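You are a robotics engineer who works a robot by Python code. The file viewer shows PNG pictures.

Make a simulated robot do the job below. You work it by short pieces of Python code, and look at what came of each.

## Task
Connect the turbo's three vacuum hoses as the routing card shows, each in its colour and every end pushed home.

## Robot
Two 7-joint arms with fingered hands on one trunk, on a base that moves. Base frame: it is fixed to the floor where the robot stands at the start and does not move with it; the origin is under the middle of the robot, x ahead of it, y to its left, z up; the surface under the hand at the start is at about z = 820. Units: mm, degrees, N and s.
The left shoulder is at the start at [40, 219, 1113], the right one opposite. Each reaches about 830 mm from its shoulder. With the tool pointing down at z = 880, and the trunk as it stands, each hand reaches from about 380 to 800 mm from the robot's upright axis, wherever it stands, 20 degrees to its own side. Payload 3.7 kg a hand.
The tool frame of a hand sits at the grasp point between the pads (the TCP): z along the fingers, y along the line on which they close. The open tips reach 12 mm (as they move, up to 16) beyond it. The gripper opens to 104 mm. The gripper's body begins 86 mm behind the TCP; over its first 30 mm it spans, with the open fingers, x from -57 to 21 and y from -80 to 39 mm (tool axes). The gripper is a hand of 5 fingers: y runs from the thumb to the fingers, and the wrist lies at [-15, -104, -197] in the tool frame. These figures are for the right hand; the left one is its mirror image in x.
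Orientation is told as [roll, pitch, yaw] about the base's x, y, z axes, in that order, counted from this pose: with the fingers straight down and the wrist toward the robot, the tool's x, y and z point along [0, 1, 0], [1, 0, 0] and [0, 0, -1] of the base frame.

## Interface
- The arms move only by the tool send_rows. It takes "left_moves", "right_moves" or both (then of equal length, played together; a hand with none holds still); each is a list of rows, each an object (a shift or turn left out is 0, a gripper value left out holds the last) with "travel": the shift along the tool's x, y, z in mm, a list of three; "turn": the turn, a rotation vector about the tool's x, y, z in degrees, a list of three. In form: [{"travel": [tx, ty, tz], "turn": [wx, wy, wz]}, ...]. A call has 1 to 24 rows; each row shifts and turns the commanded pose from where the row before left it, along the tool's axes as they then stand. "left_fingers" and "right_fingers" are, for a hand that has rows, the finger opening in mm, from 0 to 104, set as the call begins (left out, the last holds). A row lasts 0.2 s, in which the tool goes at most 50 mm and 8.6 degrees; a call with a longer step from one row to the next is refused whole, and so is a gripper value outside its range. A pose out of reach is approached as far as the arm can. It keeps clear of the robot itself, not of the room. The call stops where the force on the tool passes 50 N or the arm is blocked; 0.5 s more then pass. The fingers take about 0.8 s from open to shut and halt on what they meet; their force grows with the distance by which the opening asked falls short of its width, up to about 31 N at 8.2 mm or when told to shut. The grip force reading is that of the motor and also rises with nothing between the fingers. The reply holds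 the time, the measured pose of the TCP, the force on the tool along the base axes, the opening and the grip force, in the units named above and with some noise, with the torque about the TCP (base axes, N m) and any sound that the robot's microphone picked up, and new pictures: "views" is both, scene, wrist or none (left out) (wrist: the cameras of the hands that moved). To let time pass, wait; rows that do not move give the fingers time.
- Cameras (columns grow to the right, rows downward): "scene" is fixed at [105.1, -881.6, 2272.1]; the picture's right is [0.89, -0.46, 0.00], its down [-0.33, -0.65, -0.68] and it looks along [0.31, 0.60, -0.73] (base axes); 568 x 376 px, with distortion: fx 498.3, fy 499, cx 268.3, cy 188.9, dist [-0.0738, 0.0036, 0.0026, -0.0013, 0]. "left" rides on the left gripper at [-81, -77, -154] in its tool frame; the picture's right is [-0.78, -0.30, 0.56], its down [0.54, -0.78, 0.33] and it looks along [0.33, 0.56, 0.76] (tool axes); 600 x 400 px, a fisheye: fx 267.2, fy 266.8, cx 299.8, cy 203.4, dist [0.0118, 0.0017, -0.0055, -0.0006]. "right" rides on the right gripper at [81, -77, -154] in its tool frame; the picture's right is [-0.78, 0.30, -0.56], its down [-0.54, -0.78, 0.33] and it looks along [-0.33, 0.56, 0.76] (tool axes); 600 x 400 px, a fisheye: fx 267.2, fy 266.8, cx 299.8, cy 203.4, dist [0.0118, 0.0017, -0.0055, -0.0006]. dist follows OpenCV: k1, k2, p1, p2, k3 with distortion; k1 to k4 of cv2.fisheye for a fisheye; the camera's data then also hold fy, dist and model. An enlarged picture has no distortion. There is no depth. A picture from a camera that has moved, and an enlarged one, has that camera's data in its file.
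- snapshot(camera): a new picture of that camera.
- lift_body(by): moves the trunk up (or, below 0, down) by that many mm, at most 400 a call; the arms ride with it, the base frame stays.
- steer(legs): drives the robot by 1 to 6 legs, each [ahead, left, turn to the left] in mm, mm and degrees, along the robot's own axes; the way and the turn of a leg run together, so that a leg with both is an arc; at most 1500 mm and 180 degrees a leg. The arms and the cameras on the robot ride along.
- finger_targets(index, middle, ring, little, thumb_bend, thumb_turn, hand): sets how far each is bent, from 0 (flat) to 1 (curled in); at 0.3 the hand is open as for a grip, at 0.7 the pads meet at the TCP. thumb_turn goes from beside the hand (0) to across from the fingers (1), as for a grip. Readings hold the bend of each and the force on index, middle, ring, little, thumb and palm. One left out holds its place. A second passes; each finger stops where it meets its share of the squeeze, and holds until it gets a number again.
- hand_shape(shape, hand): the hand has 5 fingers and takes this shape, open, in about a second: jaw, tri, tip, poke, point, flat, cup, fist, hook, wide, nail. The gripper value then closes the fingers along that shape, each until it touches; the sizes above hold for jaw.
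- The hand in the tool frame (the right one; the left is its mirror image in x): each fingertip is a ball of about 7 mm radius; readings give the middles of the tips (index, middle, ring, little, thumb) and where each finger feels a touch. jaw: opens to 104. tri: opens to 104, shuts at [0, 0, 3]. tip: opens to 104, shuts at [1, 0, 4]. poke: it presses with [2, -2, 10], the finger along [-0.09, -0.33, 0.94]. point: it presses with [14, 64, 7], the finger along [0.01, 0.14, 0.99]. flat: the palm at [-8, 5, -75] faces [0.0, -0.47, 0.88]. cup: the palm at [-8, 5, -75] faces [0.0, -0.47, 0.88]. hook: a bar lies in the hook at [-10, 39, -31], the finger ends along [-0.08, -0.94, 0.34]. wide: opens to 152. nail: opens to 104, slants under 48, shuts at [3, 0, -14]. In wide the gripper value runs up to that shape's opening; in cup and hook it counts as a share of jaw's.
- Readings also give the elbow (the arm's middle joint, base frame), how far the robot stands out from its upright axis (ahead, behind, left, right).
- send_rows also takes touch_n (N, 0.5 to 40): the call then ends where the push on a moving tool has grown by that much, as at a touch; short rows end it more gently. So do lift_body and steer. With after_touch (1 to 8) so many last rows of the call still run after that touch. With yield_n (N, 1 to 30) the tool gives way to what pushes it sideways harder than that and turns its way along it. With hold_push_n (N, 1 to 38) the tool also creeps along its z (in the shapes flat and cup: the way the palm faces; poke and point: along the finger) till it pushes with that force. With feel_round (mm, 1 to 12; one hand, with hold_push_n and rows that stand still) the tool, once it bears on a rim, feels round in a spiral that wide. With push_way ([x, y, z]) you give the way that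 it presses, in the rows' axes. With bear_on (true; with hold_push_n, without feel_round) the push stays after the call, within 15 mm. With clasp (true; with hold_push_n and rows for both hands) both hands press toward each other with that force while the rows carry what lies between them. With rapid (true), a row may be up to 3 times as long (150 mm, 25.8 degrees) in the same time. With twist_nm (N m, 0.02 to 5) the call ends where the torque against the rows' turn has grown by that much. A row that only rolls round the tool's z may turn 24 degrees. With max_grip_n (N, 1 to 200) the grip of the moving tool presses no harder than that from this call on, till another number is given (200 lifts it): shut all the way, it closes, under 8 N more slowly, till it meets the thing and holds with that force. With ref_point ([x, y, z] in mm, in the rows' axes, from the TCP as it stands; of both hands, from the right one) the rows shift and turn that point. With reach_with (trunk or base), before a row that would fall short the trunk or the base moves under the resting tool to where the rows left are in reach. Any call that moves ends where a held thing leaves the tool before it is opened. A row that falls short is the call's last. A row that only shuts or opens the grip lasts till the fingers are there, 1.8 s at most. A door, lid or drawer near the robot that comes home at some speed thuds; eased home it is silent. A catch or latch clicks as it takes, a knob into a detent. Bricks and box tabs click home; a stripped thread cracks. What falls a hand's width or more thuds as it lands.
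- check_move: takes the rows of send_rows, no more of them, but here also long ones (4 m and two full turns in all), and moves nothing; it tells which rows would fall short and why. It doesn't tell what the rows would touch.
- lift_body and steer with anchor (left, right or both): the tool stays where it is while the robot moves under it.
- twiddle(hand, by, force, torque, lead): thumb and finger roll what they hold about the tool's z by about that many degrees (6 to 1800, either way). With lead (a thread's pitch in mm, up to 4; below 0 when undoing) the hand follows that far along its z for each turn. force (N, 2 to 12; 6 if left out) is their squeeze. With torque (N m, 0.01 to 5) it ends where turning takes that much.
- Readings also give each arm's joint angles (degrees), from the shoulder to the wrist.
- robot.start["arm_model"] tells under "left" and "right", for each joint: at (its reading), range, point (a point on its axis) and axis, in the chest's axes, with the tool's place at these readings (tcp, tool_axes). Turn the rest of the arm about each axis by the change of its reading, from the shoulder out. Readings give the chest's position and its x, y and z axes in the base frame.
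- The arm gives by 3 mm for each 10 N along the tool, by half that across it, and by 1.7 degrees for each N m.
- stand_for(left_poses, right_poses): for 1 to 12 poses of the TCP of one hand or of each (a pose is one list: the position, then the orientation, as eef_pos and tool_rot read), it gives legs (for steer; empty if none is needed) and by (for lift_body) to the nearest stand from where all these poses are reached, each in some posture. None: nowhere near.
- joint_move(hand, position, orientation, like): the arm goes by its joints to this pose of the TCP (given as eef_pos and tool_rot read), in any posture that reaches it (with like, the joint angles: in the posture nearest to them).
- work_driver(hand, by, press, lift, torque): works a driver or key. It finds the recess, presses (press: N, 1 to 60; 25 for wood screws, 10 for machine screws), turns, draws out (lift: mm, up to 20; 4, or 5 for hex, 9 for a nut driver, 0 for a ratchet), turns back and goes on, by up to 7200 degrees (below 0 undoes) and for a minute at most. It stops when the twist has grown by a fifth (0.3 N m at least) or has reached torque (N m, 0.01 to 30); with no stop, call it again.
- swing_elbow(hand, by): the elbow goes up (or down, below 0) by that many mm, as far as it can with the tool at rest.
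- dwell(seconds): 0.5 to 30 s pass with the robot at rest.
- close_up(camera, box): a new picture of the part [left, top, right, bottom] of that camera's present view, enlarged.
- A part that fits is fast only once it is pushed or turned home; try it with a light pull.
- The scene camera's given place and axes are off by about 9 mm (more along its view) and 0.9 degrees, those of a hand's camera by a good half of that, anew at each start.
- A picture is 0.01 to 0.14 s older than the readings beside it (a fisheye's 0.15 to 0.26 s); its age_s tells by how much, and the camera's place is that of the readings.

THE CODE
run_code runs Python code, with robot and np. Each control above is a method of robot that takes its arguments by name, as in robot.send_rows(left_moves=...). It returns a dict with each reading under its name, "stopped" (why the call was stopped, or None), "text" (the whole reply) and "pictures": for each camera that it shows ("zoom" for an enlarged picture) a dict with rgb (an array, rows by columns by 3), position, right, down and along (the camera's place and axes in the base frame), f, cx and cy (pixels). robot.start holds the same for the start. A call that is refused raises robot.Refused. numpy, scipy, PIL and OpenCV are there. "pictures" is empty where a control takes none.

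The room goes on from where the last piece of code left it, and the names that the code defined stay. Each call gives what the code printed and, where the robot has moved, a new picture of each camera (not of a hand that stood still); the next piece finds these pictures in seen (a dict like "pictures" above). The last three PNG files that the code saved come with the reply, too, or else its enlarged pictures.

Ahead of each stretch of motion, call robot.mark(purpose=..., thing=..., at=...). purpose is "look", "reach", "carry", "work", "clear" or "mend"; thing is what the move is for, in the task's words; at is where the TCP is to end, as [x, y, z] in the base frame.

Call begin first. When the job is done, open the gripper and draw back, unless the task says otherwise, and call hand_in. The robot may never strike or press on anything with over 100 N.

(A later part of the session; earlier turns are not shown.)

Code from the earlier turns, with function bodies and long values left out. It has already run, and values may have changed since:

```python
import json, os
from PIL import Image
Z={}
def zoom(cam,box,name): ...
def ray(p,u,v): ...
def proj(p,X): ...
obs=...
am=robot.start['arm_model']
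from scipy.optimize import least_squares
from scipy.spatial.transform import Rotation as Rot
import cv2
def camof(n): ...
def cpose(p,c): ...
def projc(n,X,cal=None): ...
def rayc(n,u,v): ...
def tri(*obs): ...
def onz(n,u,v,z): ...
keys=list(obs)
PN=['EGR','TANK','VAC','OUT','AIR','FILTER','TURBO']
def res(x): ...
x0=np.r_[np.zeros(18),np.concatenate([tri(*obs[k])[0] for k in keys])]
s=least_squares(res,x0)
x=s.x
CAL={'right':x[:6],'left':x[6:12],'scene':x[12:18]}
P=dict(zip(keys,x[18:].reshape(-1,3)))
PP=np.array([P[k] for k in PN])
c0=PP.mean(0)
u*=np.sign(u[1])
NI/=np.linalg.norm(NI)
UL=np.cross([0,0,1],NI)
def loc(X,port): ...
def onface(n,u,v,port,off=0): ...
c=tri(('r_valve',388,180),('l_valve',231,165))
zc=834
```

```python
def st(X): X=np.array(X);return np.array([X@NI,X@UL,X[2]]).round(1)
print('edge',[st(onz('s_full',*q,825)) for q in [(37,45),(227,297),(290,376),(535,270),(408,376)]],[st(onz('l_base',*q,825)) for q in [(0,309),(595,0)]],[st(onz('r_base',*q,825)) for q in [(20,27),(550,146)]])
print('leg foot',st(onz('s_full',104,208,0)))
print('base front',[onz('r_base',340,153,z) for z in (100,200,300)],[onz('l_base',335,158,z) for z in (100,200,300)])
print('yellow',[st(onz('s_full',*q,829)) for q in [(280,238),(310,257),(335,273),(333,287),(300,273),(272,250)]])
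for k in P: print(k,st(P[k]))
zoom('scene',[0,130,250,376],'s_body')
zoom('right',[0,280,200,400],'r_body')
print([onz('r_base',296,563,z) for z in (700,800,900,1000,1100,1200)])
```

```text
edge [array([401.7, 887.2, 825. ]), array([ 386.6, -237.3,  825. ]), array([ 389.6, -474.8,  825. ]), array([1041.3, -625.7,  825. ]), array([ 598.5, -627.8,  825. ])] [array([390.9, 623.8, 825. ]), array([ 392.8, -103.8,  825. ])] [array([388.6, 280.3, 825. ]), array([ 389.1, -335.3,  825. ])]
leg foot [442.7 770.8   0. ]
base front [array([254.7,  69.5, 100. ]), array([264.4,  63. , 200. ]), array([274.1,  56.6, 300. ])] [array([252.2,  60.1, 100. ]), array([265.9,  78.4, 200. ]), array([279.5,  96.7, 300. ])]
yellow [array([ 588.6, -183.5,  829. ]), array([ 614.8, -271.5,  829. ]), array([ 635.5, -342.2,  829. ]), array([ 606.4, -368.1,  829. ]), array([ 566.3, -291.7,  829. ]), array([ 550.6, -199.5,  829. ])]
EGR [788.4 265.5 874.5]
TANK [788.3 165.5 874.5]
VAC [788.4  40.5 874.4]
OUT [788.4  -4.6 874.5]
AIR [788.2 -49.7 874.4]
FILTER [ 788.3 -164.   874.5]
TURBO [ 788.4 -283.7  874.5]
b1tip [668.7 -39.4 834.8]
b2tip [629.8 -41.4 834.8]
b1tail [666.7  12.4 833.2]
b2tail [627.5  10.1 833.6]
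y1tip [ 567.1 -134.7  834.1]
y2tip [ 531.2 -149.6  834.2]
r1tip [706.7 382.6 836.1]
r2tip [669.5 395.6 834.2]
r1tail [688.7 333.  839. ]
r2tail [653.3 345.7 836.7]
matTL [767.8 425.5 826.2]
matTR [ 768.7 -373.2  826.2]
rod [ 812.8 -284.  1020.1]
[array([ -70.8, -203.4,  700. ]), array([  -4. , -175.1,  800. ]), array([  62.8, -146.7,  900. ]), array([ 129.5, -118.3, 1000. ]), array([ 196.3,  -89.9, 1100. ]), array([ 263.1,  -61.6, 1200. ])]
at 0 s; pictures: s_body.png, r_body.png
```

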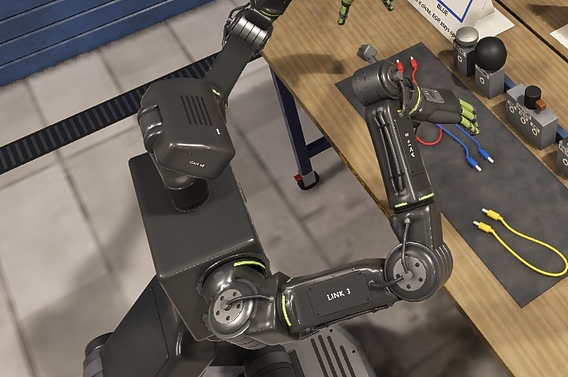

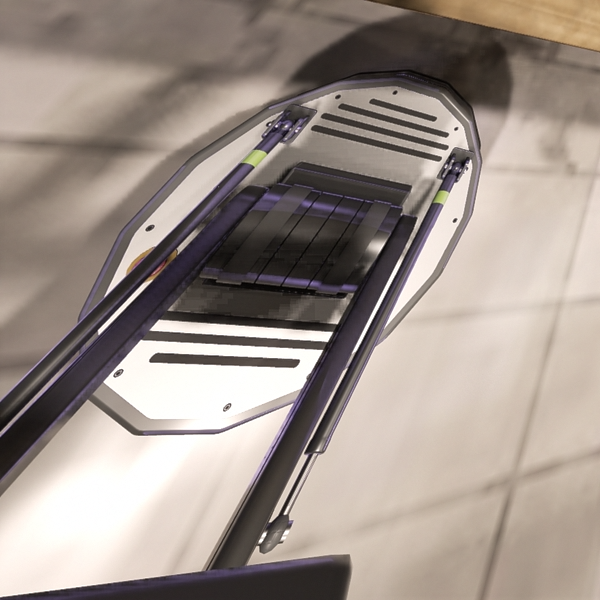

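```python
R0=np.array([[0,1,0],[1,0,0],[0,0,-1.]]).T
def rpy2R(rpy): return Rot.from_euler('xyz',rpy,degrees=True).as_matrix()@R0
def R2rpy(R): return Rot.from_matrix(R@R0.T).as_euler('xyz',degrees=True)
def fk(h,q,full=False):
    m=am[h];R=np.eye(3);t=np.zeros(3);pts=[]
    for i in range(7):
        a=np.array(m['axis'][i]);a=a/np.linalg.norm(a);p=np.array(m['point'][i]);pts.append(R@p+t)
        Ri=Rot.from_rotvec(a*np.radians(q[i]-m['at'][i])).as_matrix()
        t=R@(p-Ri@p)+t;R=R@Ri
    T=np.array(m['tool_axes']).T
    return (R@np.array(m['tcp'])+t,R@T,np.array(pts)) if full else (R@np.array(m['tcp'])+t,R@T)
def W(s,t,z): return s*NI+t*UL+np.array([0,0,z])
def toolR(h,a,lean=30,roll=0):
    a=np.array(a,float);a/=np.linalg.norm(a);up=np.array([0,0,1.])-a[2]*a;up/=np.linalg.norm(up)
    al=np.radians(lean);sg=1 if h=='right' else -1
    z=a*np.sin(al)-up*np.cos(al);x=sg*(a*np.cos(al)+up*np.sin(al));y=np.cross(z,x)
    return Rot.from_rotvec(a*np.radians(roll)).as_matrix()@np.array([x,y,z]).T
def ik(h,pos,R,base,q0,zc=1112.6):
    bs,bt,hd=base;Rc=Rot.from_euler('z',hd+8.716,degrees=True).as_matrix();o=W(bs,bt,zc)
    p=Rc.T@(pos-o);Rt=Rc.T@R;rg=np.array(am[h]['range']);mid=rg.mean(1);hw=(rg[:,1]-rg[:,0])/2
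    def f(q):
        a,b=fk(h,q);return np.r_[a-p,Rot.from_matrix(b@Rt.T).as_rotvec()*200,0.5*((q-mid)/hw)**3,(q-q0)*0.002]
    s=least_squares(f,np.clip(q0,rg[:,0]+1,rg[:,1]-1),bounds=(rg[:,0],rg[:,1]))
    el=Rc@fk(h,s.x,True)[2][3]+o
    return s.x,np.linalg.norm(s.fun[:6]),st(el)
def unit(v): v=np.array(v,float);return v/np.linalg.norm(v)
def flat(v): v=np.array(v,float);v[2]=0;return unit(v)
ax={k:flat(P[k+'tip']-P[k+'tail']) for k in ['b1','b2','r1','r2']}
ax['y1']=flat([580.7-608.7,-46.9+91.9,0]);ax['y2']=flat([547.3-575.8,-66.8+112.3,0])
ctr={k:P[k+'tip']-29*ax[k] for k in ax}
def study(h,base,seq,roll=0):
    q=np.array(am[h]['at']);print(h,base,'roll',roll)
    for k in seq:
        if k in ctr: pos,R=ctr[k],toolR(h,ax[k])
        else: pos,R=P[k]-13*NI,toolR(h,NI,30,roll)
        q,e,el=ik(h,pos,R,base,q);print('  ',k,q.round(0),'err %.1f'%e,'elbow',el)
for base in [(130,-260,0),(130,-230,-15),(150,-200,-25)]:
    study('left',base,['b1','OUT','b2','TURBO'])
study('left',(130,-230,-15),['b1','OUT','b2','TURBO'],-25)
for base in [(150,190,0),(150,150,20)]:
    study('right',base,['y1','FILTER','y2','AIR','r1','VAC','r2','TANK'])
```

```text
left (130, -260, 0) roll 0
   b1 [ 33.  54. -33.  98.  66. -53.  37.] err 0.0 elbow [289.8 208.  960. ]
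   OUT [  46.    2.  -16.   76.  -30. -100.  101.] err 0.0 elbow [410.5 -36.9 908.3]
   b2 [ 19.  49. -15. 107.  60. -62.  36.] err 0.0 elbow [254.5 193.5 918.6]
   TURBO [ 81. -23. -90.  24.  39. -95. 148.] err 3.1 elbow [ 448.7 -184.3 1070.4]
left (130, -230, -15) roll 0
   b1 [ 34.  85. -54. 112.  64. -28.  64.] err 0.0 elbow [ 336.   266.4 1086.3]
   OUT [  68.   47.  -72.   92.   31. -108.  149.] err 0.0 elbow [ 488.3  126.2 1033.5]
   b2 [ 44.  92. -69. 120.  52. -25.  78.] err 0.0 elbow [ 317.   274.2 1111.5]
   TURBO [  79.   -1.  -83.   48.   35. -110.  157.] err 0.0 elbow [ 516.8 -134.6 1053.9]
left (150, -200, -25) roll 0
   b1 [ 53. 101. -83. 123.  39. -21.  95.] err 0.0 elbow [ 380.2  280.6 1141.3]
   OUT [  73.   61.  -83.  105.   41. -111.  163.] err 0.0 elbow [ 538.6  154.8 1066.9]
   b2 [ 52. 106. -87. 131.  25. -22. 108.] err 0.0 elbow [ 360.7  285.1 1155. ]
   TURBO [  84.   12.  -94.   63.   52. -113.  172.] err 0.0 elbow [ 578.5 -110.2 1078. ]
left (130, -230, -15) roll -25
   b1 [ 34.  85. -54. 112.  64. -28.  64.] err 0.0 elbow [ 336.   266.4 1086.3]
   OUT [ 58.  55. -55.  95.  46. -94. 150.] err 0.0 elbow [ 453.5  169.7 1022.9]
   b2 [ 36.  92. -61. 120.  52. -25.  79.] err 0.0 elbow [ 317.4  274.1 1112.6]
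   TURBO [  57.    1.  -35.   69.    3. -110.  145.] err 0.0 elbow [ 486.7 -104.7  953.1]
right (150, 190, 0) roll 0
   y1 [ 10.  62.  -5.  93. 100. -70. -13.] err 0.0 elbow [ 234.4 -309.8  968.8]
   FILTER [ 41.   7.  -2.  83. -30. -94.  89.] err 0.0 elbow [410.7 -65.3 889.2]
   y2 [ -1.  55.  14.  97.  95. -79. -14.] err 0.0 elbow [ 205.4 -293.5  935.5]
   AIR [  43.   -2.  -13.   81.  -36. -101.   98.] err 0.0 elbow [417.1 -12.8 893.6]
   r1 [ 58.  -5. -70.  77.  14. -77. 103.] err 0.0 elbow [457.9  15.3 951.9]
   VAC [  48.   -6.  -26.   74.  -32. -107.  111.] err 0.0 elbow [432.1  13.5 914.6]
   r2 [ 57.  -5. -73.  83.  13. -80. 106.] err 0.0 elbow [454.2  14.6 945.6]
   TANK [  74.   -8.  -76.   51.   23. -108.  149.] err 0.0 elbow [ 488.3   34.7 1032.5]
right (150, 150, 20) roll 0
   y1 [ 12. 115. -64. 108.  17.  30. 100.] err 0.0 elbow [ 347.4 -327.3 1228.8]
   FILTER [  54.   68.  -59.  103.   32. -103.  146.] err 0.0 elbow [ 466.  -276.5 1042.2]
   y2 [ 24. 117. -78. 111.  13.  31.  98.] err 0.0 elbow [ 314.6 -334.1 1231.7]
   AIR [  74.   54.  -82.  100.   39. -111.  160.] err 0.0 elbow [ 529.4 -205.4 1058.7]
   r1 [ 62.  15. -75.  90.  18. -85. 120.] err 0.0 elbow [543.7  -5.7 973.2]
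   VAC [  82.   39.  -92.   92.   47. -112.  169.] err 0.0 elbow [ 565.1 -128.8 1076.2]
   r2 [ 63.  13. -79.  94.  18. -88. 123.] err 0.0 elbow [543.2   2.1 974.6]
   TANK [  85.   17.  -96.   72.   53. -112.  172.] err 0.0 elbow [ 575.    -6.1 1083.3]
at 0 s; pictures: none, as the robot has not moved
```

```python
import time
def rodr(a,th):
    K=np.array([[0,-a[2],a[1]],[a[2],0,-a[0]],[-a[1],a[0],0]]);return np.eye(3)+np.sin(th)*K+(1-np.cos(th))*K@K
AM={h:dict(a=[unit(a) for a in am[h]['axis']],p=np.array(am[h]['point']),at=np.array(am[h]['at']),T=np.array(am[h]['tool_axes']).T,tcp=np.array(am[h]['tcp']),rg=np.array(am[h]['range'])) for h in am}
def fkj(h,q):
    m=AM[h];R=np.eye(3);t=np.zeros(3);pts=[];axs=[]
    for i in range(7):
        a=m['a'][i];p=m['p'][i];pts.append(R@p+t);axs.append(R@a)
        Ri=rodr(a,np.radians(q[i]-m['at'][i]));t=R@(p-Ri@p)+t;R=R@Ri
    x=R@m['tcp']+t;pts=np.array(pts);axs=np.array(axs)
    J=np.r_[np.cross(axs,x-pts).T,200*axs.T]*np.pi/180
    return x,R@m['T'],pts,J
def ik2(h,pos,R,base,q0,zc):
    bs,bt,hd=base;Rc=rodr([0,0,1],np.radians(hd+8.716));o=W(bs,bt,zc)
    p=Rc.T@(pos-o);Rt=Rc.T@R;rg=AM[h]['rg'];q=np.array(q0,float)
    for it in range(60):
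        x,Rr,pts,J=fkj(h,q);e=np.r_[p-x,200*Rot.from_matrix(Rt@Rr.T).as_rotvec()]
        Jp=J.T@np.linalg.inv(J@J.T+0.01*np.eye(6))
        g=np.exp(-(q-rg[:,0])/12)-np.exp(-(rg[:,1]-q)/12)
        dq=Jp@e+(np.eye(7)-Jp@J)@g*15
        dq*=min(1,15/max(1e-6,abs(dq).max()));q=np.clip(q+dq,rg[:,0],rg[:,1])
        if abs(dq).max()<0.1:break
    return q,np.linalg.norm(e),st(Rc@pts[3]+o),np.minimum(q-rg[:,0],rg[:,1]-q).min()
def study(h,base,seq,roll,zc,pr=False):
    q=AM[h]['at'];ms=[]
    for k in seq:
        if k in ctr: pos,R=ctr[k],toolR(h,ax[k])
        else: pos,R=P[k]-13*NI,toolR(h,NI,30,roll*(1 if h=='right' else -1))
        q,e,el,m=ik2(h,pos,R,base,q,zc);ms.append(m-e if e>1 else m)
        if pr: print('  ',k,q.round(0),'err %.1f'%e,'elbow',el,'margin %.0f'%m)
    return min(ms)
t0=time.time();out=[]
for bs in (130,170):
  for bt in (-200,-260,-320):
    for hd in (0,-15,-30):
      for zc in (1113,1213):
        for roll in (25,40):
            out.append((round(study('left',(bs,bt,hd),['b1','OUT','b2','TURBO'],roll,zc)),bs,bt,hd,zc,roll))
out.sort(reverse=True);print(out[:40],time.time()-t0)
```

```text
[(25, 170, -320, 0, 1213, 40), (25, 130, -320, 0, 1213, 40), (23, 130, -260, -15, 1213, 40), (23, 130, -320, -15, 1213, 40), (21, 130, -200, -15, 1213, 40), (21, 130, -260, 0, 1113, 40), (20, 170, -200, -15, 1213, 40), (20, 130, -320, 0, 1213, 25), (20, 130, -320, 0, 1113, 40), (19, 170, -260, 0, 1213, 40), (18, 170, -260, -15, 1213, 40), (18, 170, -320, 0, 1213, 25), (18, 170, -320, -15, 1213, 40), (18, 130, -260, 0, 1213, 40), (17, 130, -200, -15, 1213, 25), (17, 130, -260, -15, 1213, 25), (16, 130, -260, 0, 1113, 25), (16, 130, -320, 0, 1113, 25), (16, 130, -320, -15, 1213, 25), (15, 170, -260, 0, 1213, 25), (15, 170, -260, 0, 1113, 40), (14, 170, -200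, 0, 1113, 40), (14, 170, -200, -15, 1213, 25), (14, 170, -320, 0, 1113, 40), (13, 130, -200, 0, 1113, 40), (13, 130, -200, -15, 1113, 40), (12, 170, -200, 0, 1213, 40), (12, 170, -200, -30, 1213, 25), (12, 170, -260, -15, 1213, 25), (12, 130, -260, 0, 1213, 25), (12, 130, -260, -15, 1113, 40), (12, 130, -320, -15, 1113, 40), (11, 130, -200, -30, 1213, 25), (11, 130, -260, -30, 1213, 40), (10, 170, -200, 0, 1113, 25), (10, 170, -260, 0, 1113, 25), (10, 170, -320, 0, 1113, 25), (10, 170, -320, -15, 1213, 25), (10, 130, -200, 0, 1213, 40), (8, 170, -320, -15, 1113, 40)] 8.358922719955444
at 0 s; pictures: none, as the robot has not moved
```

```python
for base,zc,roll in [((130,-250,-10),1200,35),((120,-240,-10),1200,30)]:
    print(base,zc,roll);study('left',base,['b1','OUT','b2','TURBO'],roll,zc,True)
out=[]
for bs in (120,160):
  for bt in (120,180,240,300):
    for hd in (-10,0,10,20):
        out.append((round(study('right',(bs,bt,hd),['y1','FILTER','y2','AIR','r1','VAC','r2','TANK'],35,1200)),bs,bt,hd))
out.sort(reverse=True);print(out[:20])
study('right',out[0][1:],['y1','FILTER','y2','AIR','r1','VAC','r2','TANK'],35,1200,True)
lp=[list(ctr['b1'])+list(R2rpy(toolR('left',ax['b1']))),list(P['OUT']-13*NI)+list(R2rpy(toolR('left',NI,30,-35))),list(P['TURBO']-13*NI)+list(R2rpy(toolR('left',NI,30,-35)))]
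print(np.array(lp));print(robot.stand_for(left_poses=[[float(v) for v in p] for p in lp])['text'])
```

```text
(130, -250, -10) 1200 35
   b1 [  8.  59. -21.  98.  63. -38.  38.] err 0.7 elbow [ 293.2  216.1 1037.8] margin 46
   OUT [ 34.  35. -20.  84.  28. -88. 129.] err 0.0 elbow [397.8 102.5 993.5] margin 27
   b2 [  5.  71. -30. 106.  55. -28.  55.] err 0.1 elbow [ 283.7  244.6 1088.3] margin 38
   TURBO [ 47.  -0. -32.  67.   4. -93. 145.] err 0.0 elbow [442.2 -97.  996.6] margin 22
(120, -240, -10) 1200 30
   b1 [ 11.  57. -22.  97.  61. -40.  38.] err 0.3 elbow [ 292.5  216.7 1028.7] margin 47
   OUT [ 36.  30. -20.  82.  19. -90. 127.] err 0.0 elbow [399.7  87.  988.8] margin 25
   b2 [  8.  67. -30. 105.  55. -31.  54.] err 0.2 elbow [ 279.7  246.6 1073.4] margin 39
   TURBO [ 52.  -3. -36.  58.   3. -92. 146.] err 0.0 elbow [ 445.  -103.3 1018.1] margin 20
[(29, 120, 300, 0), (27, 160, 300, -10), (26, 160, 300, 0), (26, 120, 240, 0), (23, 160, 240, 0), (22, 120, 300, 10), (17, 160, 240, -10), (17, 160, 180, 0), (15, 120, 120, 10), (14, 120, 180, 0), (13, 160, 120, 10), (12, 120, 240, -10), (11, 120, 300, -10), (11, 120, 120, 20), (10, 120, 180, 20), (9, 160, 300, 20), (9, 160, 240, 20), (8, 160, 180, 10), (6, 120, 180, 10), (5, 160, 180, -10)]
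   y1 [ 39.  63. -48.  50. 125. -68. -49.] err 0.0 elbow [ 269.1 -195.4 1086.3] margin 39
   FILTER [ 70.  46. -77.  44.  76. -56. 107.] err 0.0 elbow [ 378.  -136.9 1125.1] margin 42
   y2 [ 28.  67. -38.  56. 126. -69. -50.] err 0.0 elbow [ 235.7 -207.5 1088.5] margin 38
   AIR [ 61.  42. -61.  63.  55. -67. 127.] err 0.0 elbow [ 377.7 -120.8 1088.8] margin 45
   r1 [ 61.  13. -86.  79.  20. -59. 113.] err 0.1 elbow [ 432.4   26.8 1049.3] margin 36
   VAC [ 59.  35. -60.  69.  46. -73. 138.] err 0.2 elbow [ 395.5  -86.9 1070.8] margin 34
   r2 [ 59.  14. -87.  86.  17. -63. 114.] err 0.0 elbow [ 425.3   21.9 1038.8] margin 37
   TANK [ 55.  17. -51.  68.  31. -83. 143.] err 0.0 elbow [ 418.2   -0.4 1036.7] margin 29
[[ 661.44   90.87  834.82  -30.      0.     11.02]
 [ 767.1   112.98  874.49  -30.     35.     98.72]
 [ 809.42 -162.9   874.47  -30.     35.     98.72]]
legs: [[300.0, -75.0, 0.0]]
by: 0.0
at 0 s; pictures: scene
```

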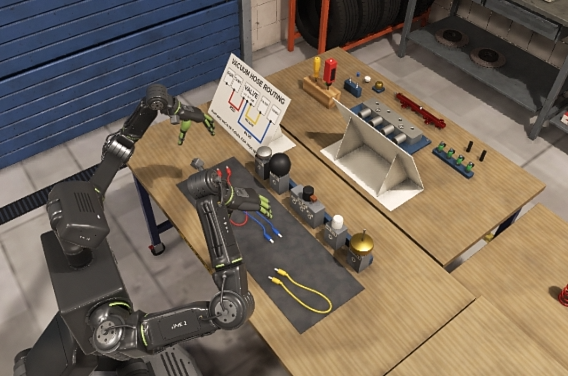

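```python
LOG=[];S=dict(robot.start)
def upd(r,show=None):
    global S
    S=r;LOG.append({k:v for k,v in r.items() if k!='pictures'})
    if show:
        h=show
        print('t',r['time_s'],'stopped',r['stopped'],'| pos',np.array(r[h+'_eef_pos']),'st',st(r[h+'_eef_pos']),'rot',r[h+'_tool_rot'],'F',r[h+'_force'],'w',r[h+'_width'],'g',r[h+'_grasp_force'],'ff',r[h+'_finger forces'],'q',r[h+'_joint angles'],'el',st(r[h+'_elbow']))
    return r
def fl(v): return [round(float(x),3) for x in v]
robot.mark(purpose='reach',thing='blue hose, first end',at=fl(ctr['b1']))
r=upd(robot.steer(legs=[[170,-230,0]]));print(r['text'])
r=upd(robot.lift_body(by=85),'left')
r=upd(robot.hand_shape(shape='tip',hand='left'));print(r['text'])
```

```text
time_s: 2.6
left_eef_pos: [661.4, 134.1, 1142.1]
left_tool_rot: [0.0, 0.1, 0.0]
left_force: [0.8, -0.7, -0.4]
left_moment: [0.0, 0.01, 0.02]
left_width: 103.5
left_grasp_force: 0.1
left_shape: jaw
left_bend: [0.3, 0.3, 0.3, 0.3, 0.3, 0.97]
left_finger forces: [0.1, 0.0, 0.0, 0.0, 0.0, 0.0]
left_fingertips: [[-6.2, 57.9, 2.9], [10.8, 59.0, 4.3], [27.6, 60.3, 0.3], [43.3, 56.4, -19.1], [-0.1, -58.7, 2.6]]
left_joint angles: [82.4, 53.3, -29.8, 95.1, 65.3, -112.0, 23.3]
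left_elbow: [407.4, 240.7, 1105.7]
right_eef_pos: [626.0, -324.0, 1220.0]
right_tool_rot: [-0.1, 0.2, 0.0]
right_force: [0.0, 0.4, -0.1]
right_moment: [0.0, 0.04, 0.03]
right_width: 103.6
right_grasp_force: 0.0
right_shape: jaw
right_bend: [0.3, 0.3, 0.3, 0.3, 0.3, 0.97]
right_finger forces: [0.0, 0.0, 0.0, 0.1, 0.0, 0.0]
right_fingertips: [[5.8, 58.0, 3.3], [-10.3, 59.3, 3.6], [-28.3, 58.8, -0.2], [-42.8, 57.7, -19.2], [0.1, -59.1, 2.5]]
right_joint angles: [112.7, 24.9, -58.6, 93.0, 77.2, -115.4, 61.6]
right_elbow: [476.6, -565.0, 1236.4]
trunk travel left (down, up): [-350.0, 121.0]
robot x, y, heading: [167.1, -226.7, 0.3]
stands out: [567.0, 373.0, 545.0, 412.0]
chest position: [172.1, -226.3, 1112.2]
chest axes: [[1.0, 0.0, -0.0021], [0.0, 1.0, -0.0009], [0.0021, 0.0009, 1.0]]
t 4.2 stopped None | pos [ 660.6  134.7 1226.4] st [ 673.4   33.  1226.4] rot [0.0, 0.2, 0.0] F [0.7, -0.3, 0.3] w 103.5 g 0.1 ff [0.1, 0.0, 0.0, 0.0, 0.1, 0.1] q [82.3, 53.4, -29.8, 95.3, 65.4, -111.9, 23.4] el [ 438.   176.7 1187. ]
time_s: 5.1
left_eef_pos: [659.2, 134.4, 1228.6]
left_tool_rot: [0.0, 0.1, 0.0]
left_force: [-0.3, 0.5, 0.2]
left_moment: [0.0, -0.01, 0.01]
left_width: 103.2
left_grasp_force: 0.1
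left_shape: tip
left_bend: [0.31, 0.9, 0.92, 0.92, 0.3, 0.97]
left_finger forces: [0.1, 0.1, 0.1, 0.0, 0.0, 0.0]
left_fingertips: [[-1.0, 57.9, 3.9], [8.9, -4.3, -43.3], [25.4, -7.3, -49.8], [36.8, -9.7, -55.6], [-0.1, -58.7, 2.6]]
left_joint angles: [82.4, 53.4, -29.8, 95.2, 65.4, -111.9, 23.4]
left_elbow: [406.2, 241.0, 1187.0]
right_eef_pos: [626.7, -323.0, 1306.6]
right_tool_rot: [-0.1, 0.2, 0.0]
right_force: [0.9, -0.2, -0.1]
right_moment: [0.01, 0.0, 0.01]
right_width: 103.6
right_grasp_force: 0.0
right_shape: jaw
right_bend: [0.3, 0.3, 0.3, 0.3, 0.3, 0.97]
right_finger forces: [0.0, 0.0, 0.1, 0.0, 0.0, 0.0]
right_fingertips: [[5.8, 58.0, 3.3], [-10.3, 59.3, 3.6], [-28.3, 58.8, -0.2], [-42.8, 57.7, -19.2], [0.1, -59.1, 2.5]]
right_joint angles: [112.8, 25.1, -58.7, 93.1, 77.3, -115.2, 61.6]
right_elbow: [475.0, -565.3, 1319.0]
trunk travel left (down, up): [-435.0, 36.0]
robot x, y, heading: [167.1, -226.7, 0.3]
stands out: [558.0, 318.0, 546.0, 412.0]
chest position: [172.5, -226.9, 1197.1]
chest axes: [[1.0, 0.0001, -0.0024], [-0.0001, 1.0, -0.0011], [0.0024, 0.0011, 1.0]]
at 5 s; pictures: scene, right, left
```

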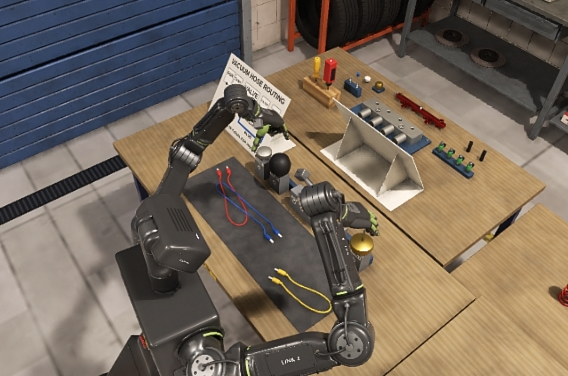

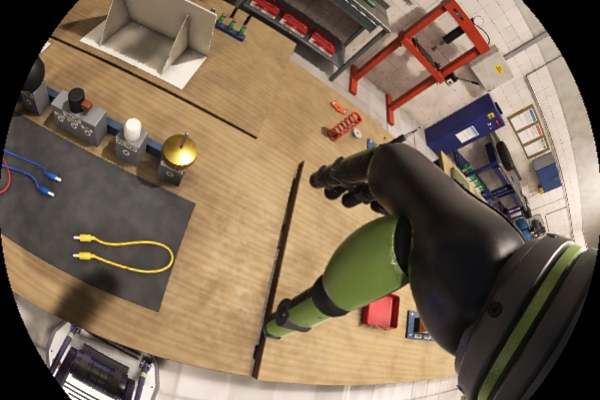

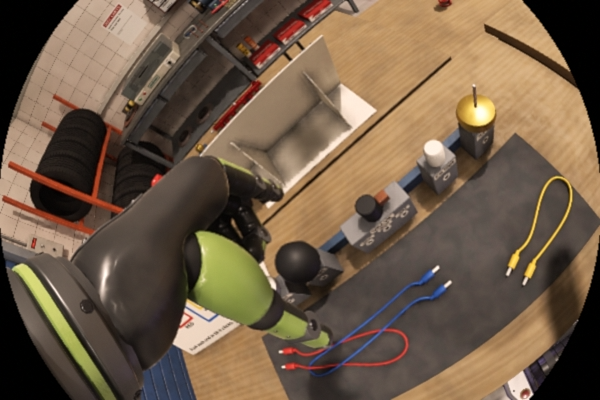

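```python
def fullproj(p,X,cam):
    o,R=cpose(p,CAL[cam]);d=(np.atleast_2d(X)-o)@R
    K=np.array([[p['f'],0,p['cx']],[0,p['fy'],p['cy']],[0,0,1]])
    if p['model']=='fisheye':
        r=np.hypot(d[:,0],d[:,1]);th=np.arctan2(r,d[:,2]);k=p['dist'];td=th*(1+k[0]*th**2+k[1]*th**4+k[2]*th**6+k[3]*th**8)
        return np.c_[p['cx']+p['f']*td*d[:,0]/r,p['cy']+p['fy']*td*d[:,1]/r]
    return cv2.projectPoints(d,np.zeros(3),np.zeros(3),K,np.array(p['dist']))[0].reshape(-1,2)
FULL={}
def snap(cam):
    r=robot.snapshot(camera=cam);FULL[cam]=r['pictures'][cam];return r
r=snap('left');print(r.keys());
for i in range(5):
    r=snap('left');print(r['pictures']['left']['position'],r['pictures']['left']['along'],r.get('left_eef_pos'),r.get('time_s'))
def look(cam,X,name,half=None,save=True):
    p=FULL[cam];uv=fullproj(p,X,cam);c=(uv.min(0)+uv.max(0))/2
    H,Wd=p['rgb'].shape[:2];half=half or max(25,(uv.max(0)-uv.min(0)).max()/2+10)
    box=[max(0,c[0]-half),max(0,c[1]-half),min(Wd,c[0]+half),min(H,c[1]+half)]
    r=robot.close_up(camera=cam,box=[int(round(b)) for b in box]);Z[name]=r['pictures']['zoom']
    if save: Image.fromarray(Z[name]['rgb']).save(name+'.png')
    return Z[name]
def rect(n,X,e1,e2,w,h,res=0.1):
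    a=np.arange(-w,w+1e-6,res);b=np.arange(-h,h+1e-6,res);A,B=np.meshgrid(a,b)
    uv=projc(n,X+A.reshape(-1,1)*e1+B.reshape(-1,1)*e2).reshape(len(b),len(a),2).astype(np.float32)
    return cv2.remap(Z[n]['rgb'],uv[...,0],uv[...,1],cv2.INTER_LINEAR)
DN=np.array([0,0,-1.])
for cam in ['left','right','scene']: snap(cam)
ims=[]
for cam,ks in [('left',['TANK','VAC','OUT','AIR','FILTER','TURBO']),('right',['TANK','VAC','OUT','AIR','FILTER','TURBO'])]:
    row=[]
    for k in ks:
        n=cam[0]+'1_'+k;look(cam,P[k],n,half=18,save=False);row.append(rect(n,P[k],-UL,DN,15,15,0.15))
    ims.append(np.hstack(row))
ims.append(np.hstack([rect(n,P[k],-UL,DN,15,15,0.15) for n,k in [('l_tank','TANK'),('l_valve','VAC'),('l_valve','OUT'),('r_valve','AIR'),('r_turbo','FILTER'),('r_turbo','TURBO')]]))
Image.fromarray(np.vstack(ims)).save('rings.png')
```

```text
dict_keys(['stopped', 'text', 'taken', 'pictures'])
[ 584.1   52.2 1382.1] [ 0.55  0.33 -0.76] None None
[ 584.1   52.2 1382.1] [ 0.55  0.33 -0.76] None None
[ 584.1   52.2 1382.1] [ 0.55  0.33 -0.76] None None
[ 584.1   52.2 1382.1] [ 0.55  0.33 -0.76] None None
[ 584.1   52.2 1382.1] [ 0.55  0.33 -0.76] None None
at 5 s; pictures: rings.png
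```

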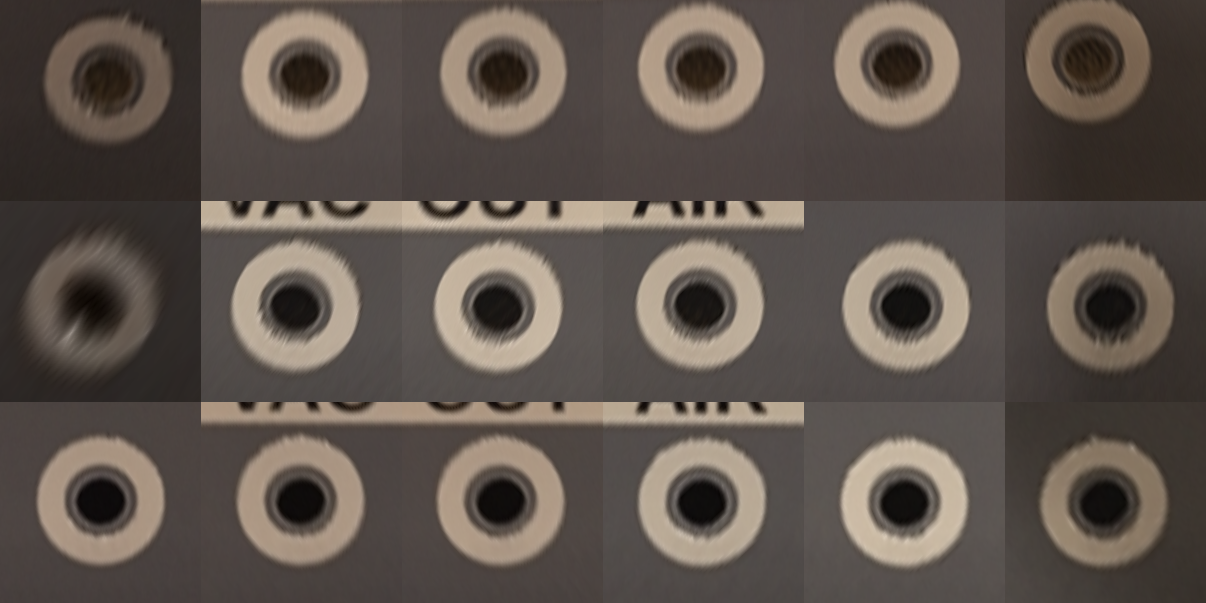

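```python
from scipy import ndimage as ndi
def findring(n,X,w=20):
    res=0.15;im=rect(n,X,-UL,DN,w,w,res).astype(np.float32).mean(2)
    m=int(12/res);yy,xx=np.mgrid[-m:m+1,-m:m+1]*res;rr=np.hypot(xx,yy)
    T=((rr<9.5)&(rr>5.3)).astype(np.float32);T=ndi.gaussian_filter(T,2)
    sc=cv2.matchTemplate(im,T,cv2.TM_CCOEFF_NORMED);j,i=np.unravel_index(sc.argmax(),sc.shape)
    cx,cy=i+m,j+m;g=ndi.gaussian_filter(im,1.5)
    th=np.linspace(0,2*np.pi,90,endpoint=False);rs=np.arange(8,11.01,0.05)
    prof=ndi.map_coordinates(g,[cy+np.outer(np.sin(th),rs)/res,cx+np.outer(np.cos(th),rs)/res],order=1)
    re=rs[np.argmin(np.gradient(prof,axis=1),axis=1)]
    f=least_squares(lambda x:x[0]*np.cos(th)+x[1]*np.sin(th)+x[2]-re,[0,0,9.5],loss='cauchy',f_scale=0.15).x
    a=cx*res-w+f[0];b=cy*res-w+f[1]
    return projc(n,X-a*UL+b*DN),float(sc.max()),(round(a,2),round(b,2),round(f[2],2))
def addring(k,n,w=20,thr=0.75,pr=True):
    uv,sc,ab=findring(n,P[k],w)
    if pr:print(k,n,'%.2f'%sc,np.array(ab),end=' | ')
    obs[k]=[o for o in obs[k] if o[0]!=n]
    if sc>thr: obs[k].append((n,*uv))
for k in PN:
    for n,u,v in list(obs[k]): addring(k,n,thr=0.6)
for c in 'lr':
    for k in PN[1:]:
        if (c,k)!=('r','TANK'): addring(k,c+'1_'+k)
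def vkey(n): return (camof(n),)+tuple(np.round(Z[n]['position'],1))
VO={}
def cposen(n,cal=None,vo=None):
    c=(cal or CAL)[camof(n)]+(vo if vo is not None else VO).get(vkey(n),np.zeros(6));return cpose(Z[n],c)
def projc(n,X,cal=None,vo=None):
    p=Z[n];o,R=cposen(n,cal,vo);d=(np.atleast_2d(X)-o)@R
    return np.squeeze(np.c_[p['cx']+p['f']*d[:,0]/d[:,2],p['cy']+p['f']*d[:,1]/d[:,2]])
def rayc(n,u,v):
    p=Z[n];o,R=cposen(n);d=R@np.array([(u-p['cx'])/p['f'],(v-p['cy'])/p['f'],1]);return o,d/np.linalg.norm(d)
def BA(sp=0.4,sr=0.04,pr=True):
    global CAL,VO,P
    keys=list(obs);vks=sorted({vkey(o[0]) for k in keys for o in obs[k] if camof(o[0])!='scene'});nv=len(vks)
    names=sorted({o[0] for k in keys for o in obs[k]});vk={n:vkey(n) for n in names};rep={vk[n]:n for n in names}
    def un(x): return {'right':x[:6],'left':x[6:12],'scene':x[12:18]},dict(zip(vks,x[18:18+6*nv].reshape(-1,6))),dict(zip(keys,x[18+6*nv:].reshape(-1,3)))
    def res(x):
        cal,vo,Q=un(x);r=[];cp={v:cposen(n,cal,vo) for v,n in rep.items()}
        for k in keys:
            for n,u,v in obs[k]:
                p=Z[n];o,R=cp[vk[n]];d=(Q[k]-o)@R
                sg=(1.2e-4 if n[0]=='s' else 3e-4)*(1 if k in PN else 4)/(d[2]/np.linalg.norm(d))**1.5
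                r+=[(d[0]/d[2]-(u-p['cx'])/p['f'])/sg,(d[1]/d[2]-(v-p['cy'])/p['f'])/sg]
        r+=list(x[:3]/3)+list(x[3:6]/.35)+list(x[6:9]/3)+list(x[9:12]/.35)+list(x[12:15]/6)+list(x[15:18]/.6)
        r+=list((x[18:18+6*nv].reshape(-1,6)/np.array([sp]*3+[sr]*3)).ravel())
        A=np.array([Q[k] for k in PN]);r+=list((A[:,2]-A[:,2].mean())/.1)
        r+=list((np.linalg.norm(np.diff(A,axis=0),axis=1)[[0,1,2,3]]-[100,125,45,45])/.3)
        r+=[(Q['matTL'][2]-Q['matTR'][2])/.5]
        return np.array(r)
    x0=np.r_[CAL['right'],CAL['left'],CAL['scene'],np.concatenate([VO.get(v,np.zeros(6)) for v in vks]),np.concatenate([P[k] for k in keys])]
    s=least_squares(res,x0,loss='soft_l1');CAL,VO,Q=un(s.x);P.update(Q)
    if pr:
        C=np.sqrt(np.diag(np.linalg.inv(s.jac.T@s.jac)));cs,_,qs=un(C)
        print('\ncost',round(s.cost,1),len(s.fun)-len(x0));[print(c,CAL[c],'+-',cs[c]) for c in CAL]
        for v in vks: print(np.array(v[1:]),v[0],VO[v])
        for k in keys: print(k,st(P[k]),qs[k],end='; ')
BA()
look('left',(ctr['b1']+ctr['b2'])/2,'l1_blue',half=30);look('right',(ctr['b1']+ctr['b2'])/2,'r1_blue',half=15);look('scene',(ctr['b1']+ctr['b2'])/2,'s1_blue',half=25)
```

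```text
EGR r_tank 0.93 [-0.32  0.1   9.56] | EGR l_tank 0.94 [-0.1  -0.3   9.54] | EGR s_tank 0.93 [-0.09  0.19  9.48] | TANK r_tank 0.94 [-0.15  0.04  9.54] | TANK l_tank 0.94 [ 0.05 -0.26  9.53] | TANK s_tank 0.93 [-0.22  0.14  9.47] | VAC r_valve 0.92 [-0.03  0.16  9.5 ] | VAC l_valve 0.92 [-0.13 -0.25  9.53] | VAC s_hoses 0.87 [-1.01  0.18  9.57] | OUT r_valve 0.92 [-0.09  0.17  9.5 ] | OUT l_valve 0.92 [-0.29 -0.22  9.53] | OUT s_turbo 0.90 [-0.77  0.12  9.53] | AIR r_valve 0.92 [-0.21 -0.05  9.51] | AIR l_valve 0.92 [-0.55 -0.37  9.5 ] | AIR s_turbo 0.89 [-0.77 -0.08  9.49] | FILTER r_turbo 0.94 [-0.01  0.05  9.47] | FILTER l_turbo 0.93 [-0.42 -0.46  9.53] | FILTER s_turbo 0.93 [-0.43  0.31  9.47] | TURBO r_turbo 0.93 [-0.21  0.08  9.43] | TURBO l_turbo 0.93 [-0.48 -0.22  9.49] | TURBO s_turbo 0.92 [-0.19  0.52  9.57] | TANK l1_TANK 0.97 [ 1.16 -3.06  9.4 ] | VAC l1_VAC 0.92 [ 0.51 -3.88  9.43] | OUT l1_OUT 0.92 [ 0.13 -4.27  9.41] | AIR l1_AIR 0.92 [-0.36 -4.9   9.39] | FILTER l1_FILTER 0.95 [-1.14 -5.46  9.35] | TURBO l1_TURBO 0.94 [-2.59 -6.14  9.28] | VAC r1_VAC 0.92 [-0.89  0.75  9.54] | OUT r1_OUT 0.92 [-0.63  0.84  9.55] | AIR r1_AIR 0.92 [-0.51  0.48  9.51] | FILTER r1_FILTER 0.94 [0.25 0.68 9.48] | TURBO r1_TURBO 0.91 [0.76 0.83 9.48] | 
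cost 17.9 76
right [-4.79  1.72 -1.9  -0.41  0.04  0.01] +- [3.52 2.95 2.57 0.3  0.1  0.14]
left [-0.99 -2.24  0.95 -0.25 -0.06 -0.28] +- [2.65 3.47 2.6  0.17 0.21 0.13]
scene [12.23  3.46 -6.02  0.19  0.35  0.11] +- [8.19 5.81 4.22 0.19 0.24 0.2 ]
[ 413.3  279.7 1296.6] left [-0.07 -0.24  0.32  0.   -0.02 -0.04]
[ 584.1   52.2 1382.1] left [ 0.05  0.19 -0.28 -0.01  0.02  0.04]
[ 381.1  -14.8 1375.2] right [ 0.01  0.24 -0.11 -0.03 -0.    0.  ]
[ 550.  -242.  1461.3] right [-0.06 -0.2   0.07  0.02  0.   -0.  ]
EGR [788.1 265.2 875.1] [3.4  3.21 3.13]; TANK [788.2 165.2 875.1] [3.38 3.19 3.13]; VAC [788.5  40.2 875.1] [3.38 3.18 3.13]; OUT [788.6  -4.8 875.1] [3.39 3.18 3.13]; AIR [788.7 -49.8 875.1] [3.4  3.18 3.13]; FILTER [ 789.  -164.8  875.1] [3.43 3.21 3.13]; TURBO [ 789.2 -284.8  875.1] [3.5  3.26 3.13]; b1tip [668.4 -39.8 836.8] [3.52 3.17 3.24]; b2tip [629.7 -42.  836.2] [3.52 3.15 3.22]; b1tail [666.6  11.8 834.2] [3.59 3.16 3.48]; b2tail [627.4   9.5 834.6] [3.55 3.14 3.4 ]; y1tip [ 567.7 -135.7  833. ] [3.55 3.17 3.12]; y2tip [ 531.6 -151.1  833.7] [3.56 3.18 3.09]; r1tip [706.7 382.6 835.4] [3.79 3.82 4.34]; r2tip [669.5 395.6 833.4] [3.72 3.9  4.49]; r1tail [689.  332.8 838.6] [3.67 3.53 3.99]; r2tail [653.9 345.7 835.6] [3.66 3.64 4.39]; matTL [767.1 424.4 826.8] [3.71 3.64 3.32]; matTR [ 768.9 -374.7  826.8] [3.75 3.38 3.28]; rod [ 814.  -285.3 1020.8] [3.38 3.29 3.19];
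at 5 s; pictures: l1_blue.png, r1_blue.png, s1_blue.png
```

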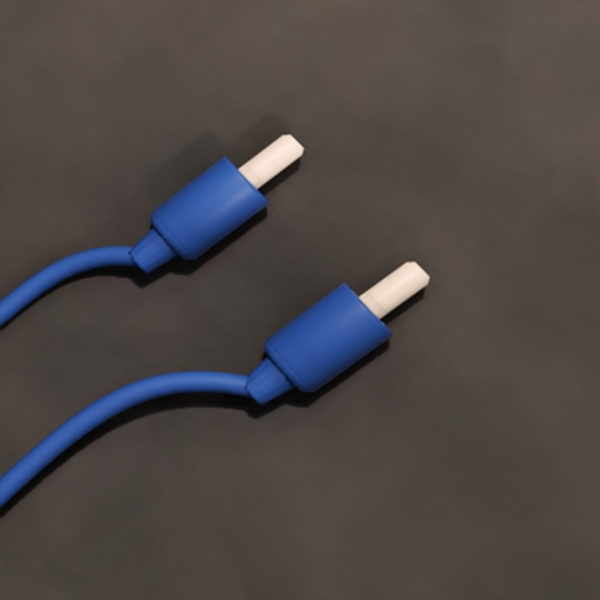

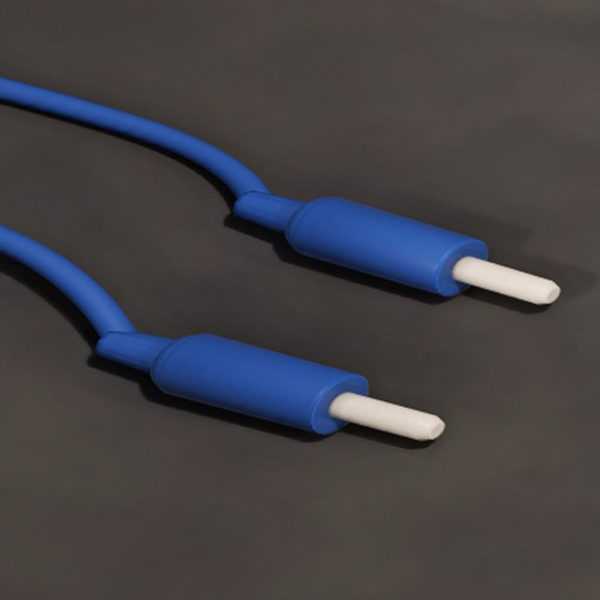

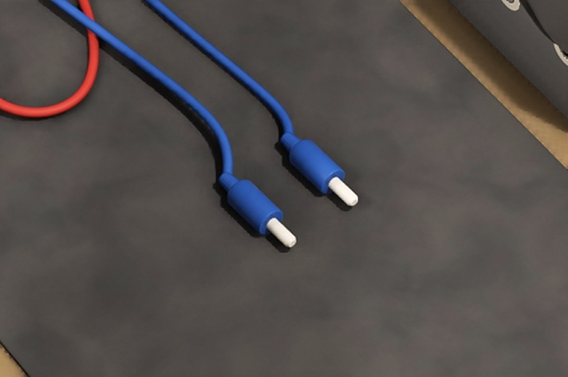

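```python
from scipy.spatial.transform import Slerp
from scipy.interpolate import CubicSpline
def pose(h,r=None):
    r=r or S;return np.array(r[h+'_eef_pos'],float),rpy2R(r[h+'_tool_rot'])
def rows_of(p0,R0_,poses):
    rows=[];p,R=p0,R0_
    for q,Q in poses:
        rows.append({'travel':fl(R.T@(q-p)),'turn':fl(np.degrees(Rot.from_matrix(R.T@Q).as_rotvec()))});p,R=q,Q
    return rows
def path(p0,Ra,p1,Rb,via=(),vmax=42,wmax=7.5,turn=(0,1),nmin=1):
    # Bezier through control points, eased; the turn runs between the given shares of the way
    C=np.array([p0,*via,p1],float);u=np.linspace(0,1,400)
    from scipy.special import comb
    n=len(C)-1;B=sum(comb(n,i)*((1-u)**(n-i)*u**i)[:,None]*C[i] for i in range(n+1))
    rv=Rot.from_matrix(Ra.T@Rb).as_rotvec();w=np.clip((u-turn[0])/(turn[1]-turn[0]),0,1)
    c=np.r_[0,np.cumsum(np.maximum(np.linalg.norm(np.diff(B,axis=0),axis=1)/vmax,np.diff(w)*np.degrees(np.linalg.norm(rv))/wmax)+1e-9)]
    N=max(nmin,int(np.ceil(c[-1]))+(2 if c[-1]>2 else 0))
    v=np.ones(N)
    if N>4: v[0]=v[-1]=0.35;v[1]=v[-2]=0.75
    elif N>2: v[0]=v[-1]=0.6
    ui=np.interp(np.cumsum(v)/v.sum()*c[-1],c,u)
    return [(np.array([np.interp(x,u,B[:,j]) for j in range(3)]),Ra@Rot.from_rotvec(rv*np.interp(x,u,w)).as_matrix()) for x in ui]
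def send(h,rows,fingers=None,**kw):
    a={h+'_moves':rows}
    if fingers is not None:a[h+'_fingers']=fingers
    return upd(robot.send_rows(**a,**kw),h)
def chk(h,rows): 
    t=robot.check_move(**{h+'_moves':rows})['text'];print(len(rows),'rows:',t);return t
UP=np.array([0,0,1.])
ax['b1']=flat(P['b1tip']-P['b1tail']);ctr['b1']=P['b1tip']-29.5*ax['b1'];ctr['b1'][2]=835
Rg=toolR('left',ax['b1'])
TIP=np.array([0,0,7.])
pg=ctr['b1']-Rg@TIP+UP*40
p0,Ra=pose('left');rows=rows_of(p0,Ra,path(p0,Ra,pg,Rg,via=[pg+UP*80],turn=(0,0.8)))
chk('left',rows)
robot.mark(purpose='reach',thing='blue hose, first end',at=fl(ctr['b1']-Rg@TIP))
r=send('left',rows,26);print(r['left_fingertips'],r['left_bend'],r['chest position'],r['right_eef_pos'])
```

```text
11 rows: every row is in reach
left fingertips at the last pose, as now bent (base frame): [[718.0, 101.0, 879.0], [652.0, 121.0, 914.0], [645.0, 138.0, 912.0], [640.0, 149.0, 911.0], [603.0, 81.0, 880.0]]
t 7.8 stopped None | pos [660.3  93.5 878.7] st [666.8  -7.6 878.7] rot [-30.3, 0.0, 10.8] F [0.1, 0.2, 0.4] w 22.5 g 0.0 ff [0.1, 0.0, 0.0, 0.0, 0.0, 0.0] q [19.7, 70.1, -34.6, 103.7, 66.5, -35.3, 46.7] el [ 306.   242.8 1094.1]
[[-0.2, 18.9, 4.5], [9.3, -3.9, -45.8], [24.5, -6.9, -55.5], [36.1, -8.4, -62.2], [-0.2, -20.5, 2.9]] [0.6, 0.93, 0.95, 0.96, 0.61, 1.0] [171.2, -226.8, 1199.3] [626.7, -323.2, 1306.7]
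at 8 s; pictures: scene, left
```

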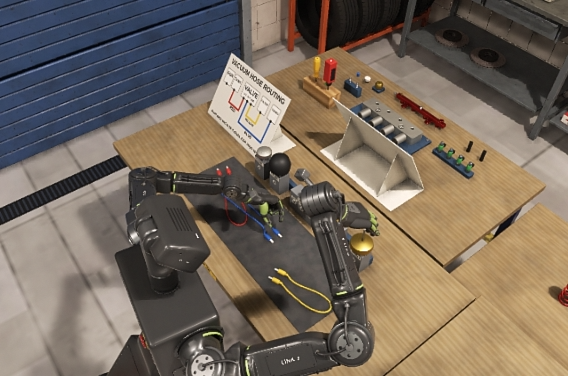

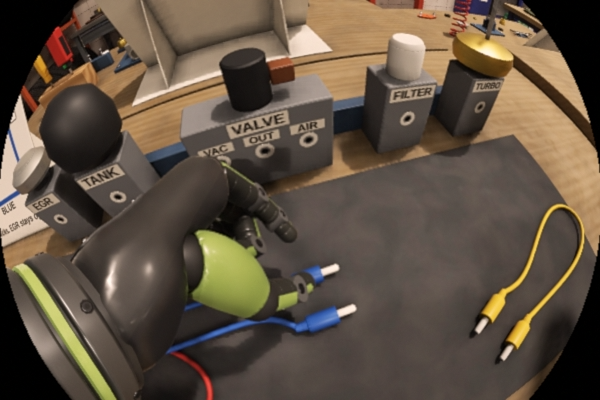

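```python
for cam in ['left','right','scene']: snap(cam)
for k in ['EGR','TANK','OUT','AIR','FILTER','TURBO']:
    n='l2_'+k;look('left',P[k],n,half=26,save=False);addring(k,n)
BA()
p,R=pose('left')
look('left',p-UP*18,'l2_blue',half=70);look('right',p-UP*10,'r2_blue',half=22);look('scene',p,'s2_blue',half=32)
```

```text
EGR l2_EGR 0.92 [-6.68  5.04  9.66] | TANK l2_TANK 0.91 [-5.12  5.48  9.65] | OUT l2_OUT 0.79 [-2.53  6.16  9.65] | AIR l2_AIR 0.91 [-1.83  6.32  9.64] | FILTER l2_FILTER 0.91 [0.05 6.8  9.64] | TURBO l2_TURBO 0.91 [1.99 7.27 9.63] | 
cost 24.9 88
right [-4.42  5.41  0.21 -0.86 -0.01 -0.08] +- [1.9  4.03 2.12 0.31 0.11 0.15]
left [ 5.12 -0.93  2.09 -0.32  0.21 -0.19] +- [1.61 1.86 2.36 0.13 0.07 0.1 ]
scene [11.59  5.09 -7.69 -0.02  0.32  0.34] +- [7.98 6.34 3.49 0.19 0.24 0.19]
[ 413.3  279.7 1296.6] left [-0.13 -0.12  0.39  0.   -0.04  0.  ]
[ 583.3   86.5 1054.1] left [ 0.08 -0.24  0.    0.02  0.01 -0.12]
[ 584.1   52.2 1382.1] left [ 0.09  0.46 -0.32 -0.02  0.02  0.08]
[ 381.1  -14.8 1375.2] right [-0.04  0.16 -0.15 -0.02 -0.02  0.01]
[ 550.  -242.  1461.3] right [-0.01 -0.1   0.15  0.01  0.02 -0.01]
EGR [783.3 260.7 869.2] [2.79 1.67 1.65]; TANK [783.3 160.7 869.2] [2.74 1.59 1.65]; VAC [783.3  35.8 869.3] [2.69 1.51 1.65]; OUT [783.4  -9.2 869.2] [2.68 1.48 1.65]; AIR [783.4 -54.2 869.2] [2.68 1.47 1.65]; FILTER [ 783.4 -169.3  869.2] [2.68 1.44 1.64]; TURBO [ 783.4 -289.3  869.2] [2.7  1.44 1.64]; b1tip [662.9 -43.9 831.4] [2.75 1.54 2.06]; b2tip [624.2 -46.  831. ] [2.74 1.55 2.09]; b1tail [661.2   7.8 829. ] [2.83 1.59 2.49]; b2tail [621.9   5.6 829.7] [2.78 1.59 2.43]; y1tip [ 562.  -139.6  828. ] [2.72 1.57 2.05]; y2tip [ 525.8 -154.9  828.9] [2.71 1.6  2.02]; r1tip [701.8 377.9 830.4] [3.18 2.71 3.51]; r2tip [664.6 390.9 828.8] [3.1  2.86 3.76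]; r1tail [684.1 328.3 833.7] [3.04 2.31 3.12]; r2tail [649.  341.2 831.1] [3.01 2.48 3.66]; matTL [762.3 419.8 821.1] [3.11 2.37 2.01]; matTR [ 762.6 -379.3  821.1] [2.88 1.63 1.94]; rod [ 808.8 -289.7 1014.9] [2.81 1.62 1.71];
at 8 s; pictures: l2_blue.png, r2_blue.png, s2_blue.png
```

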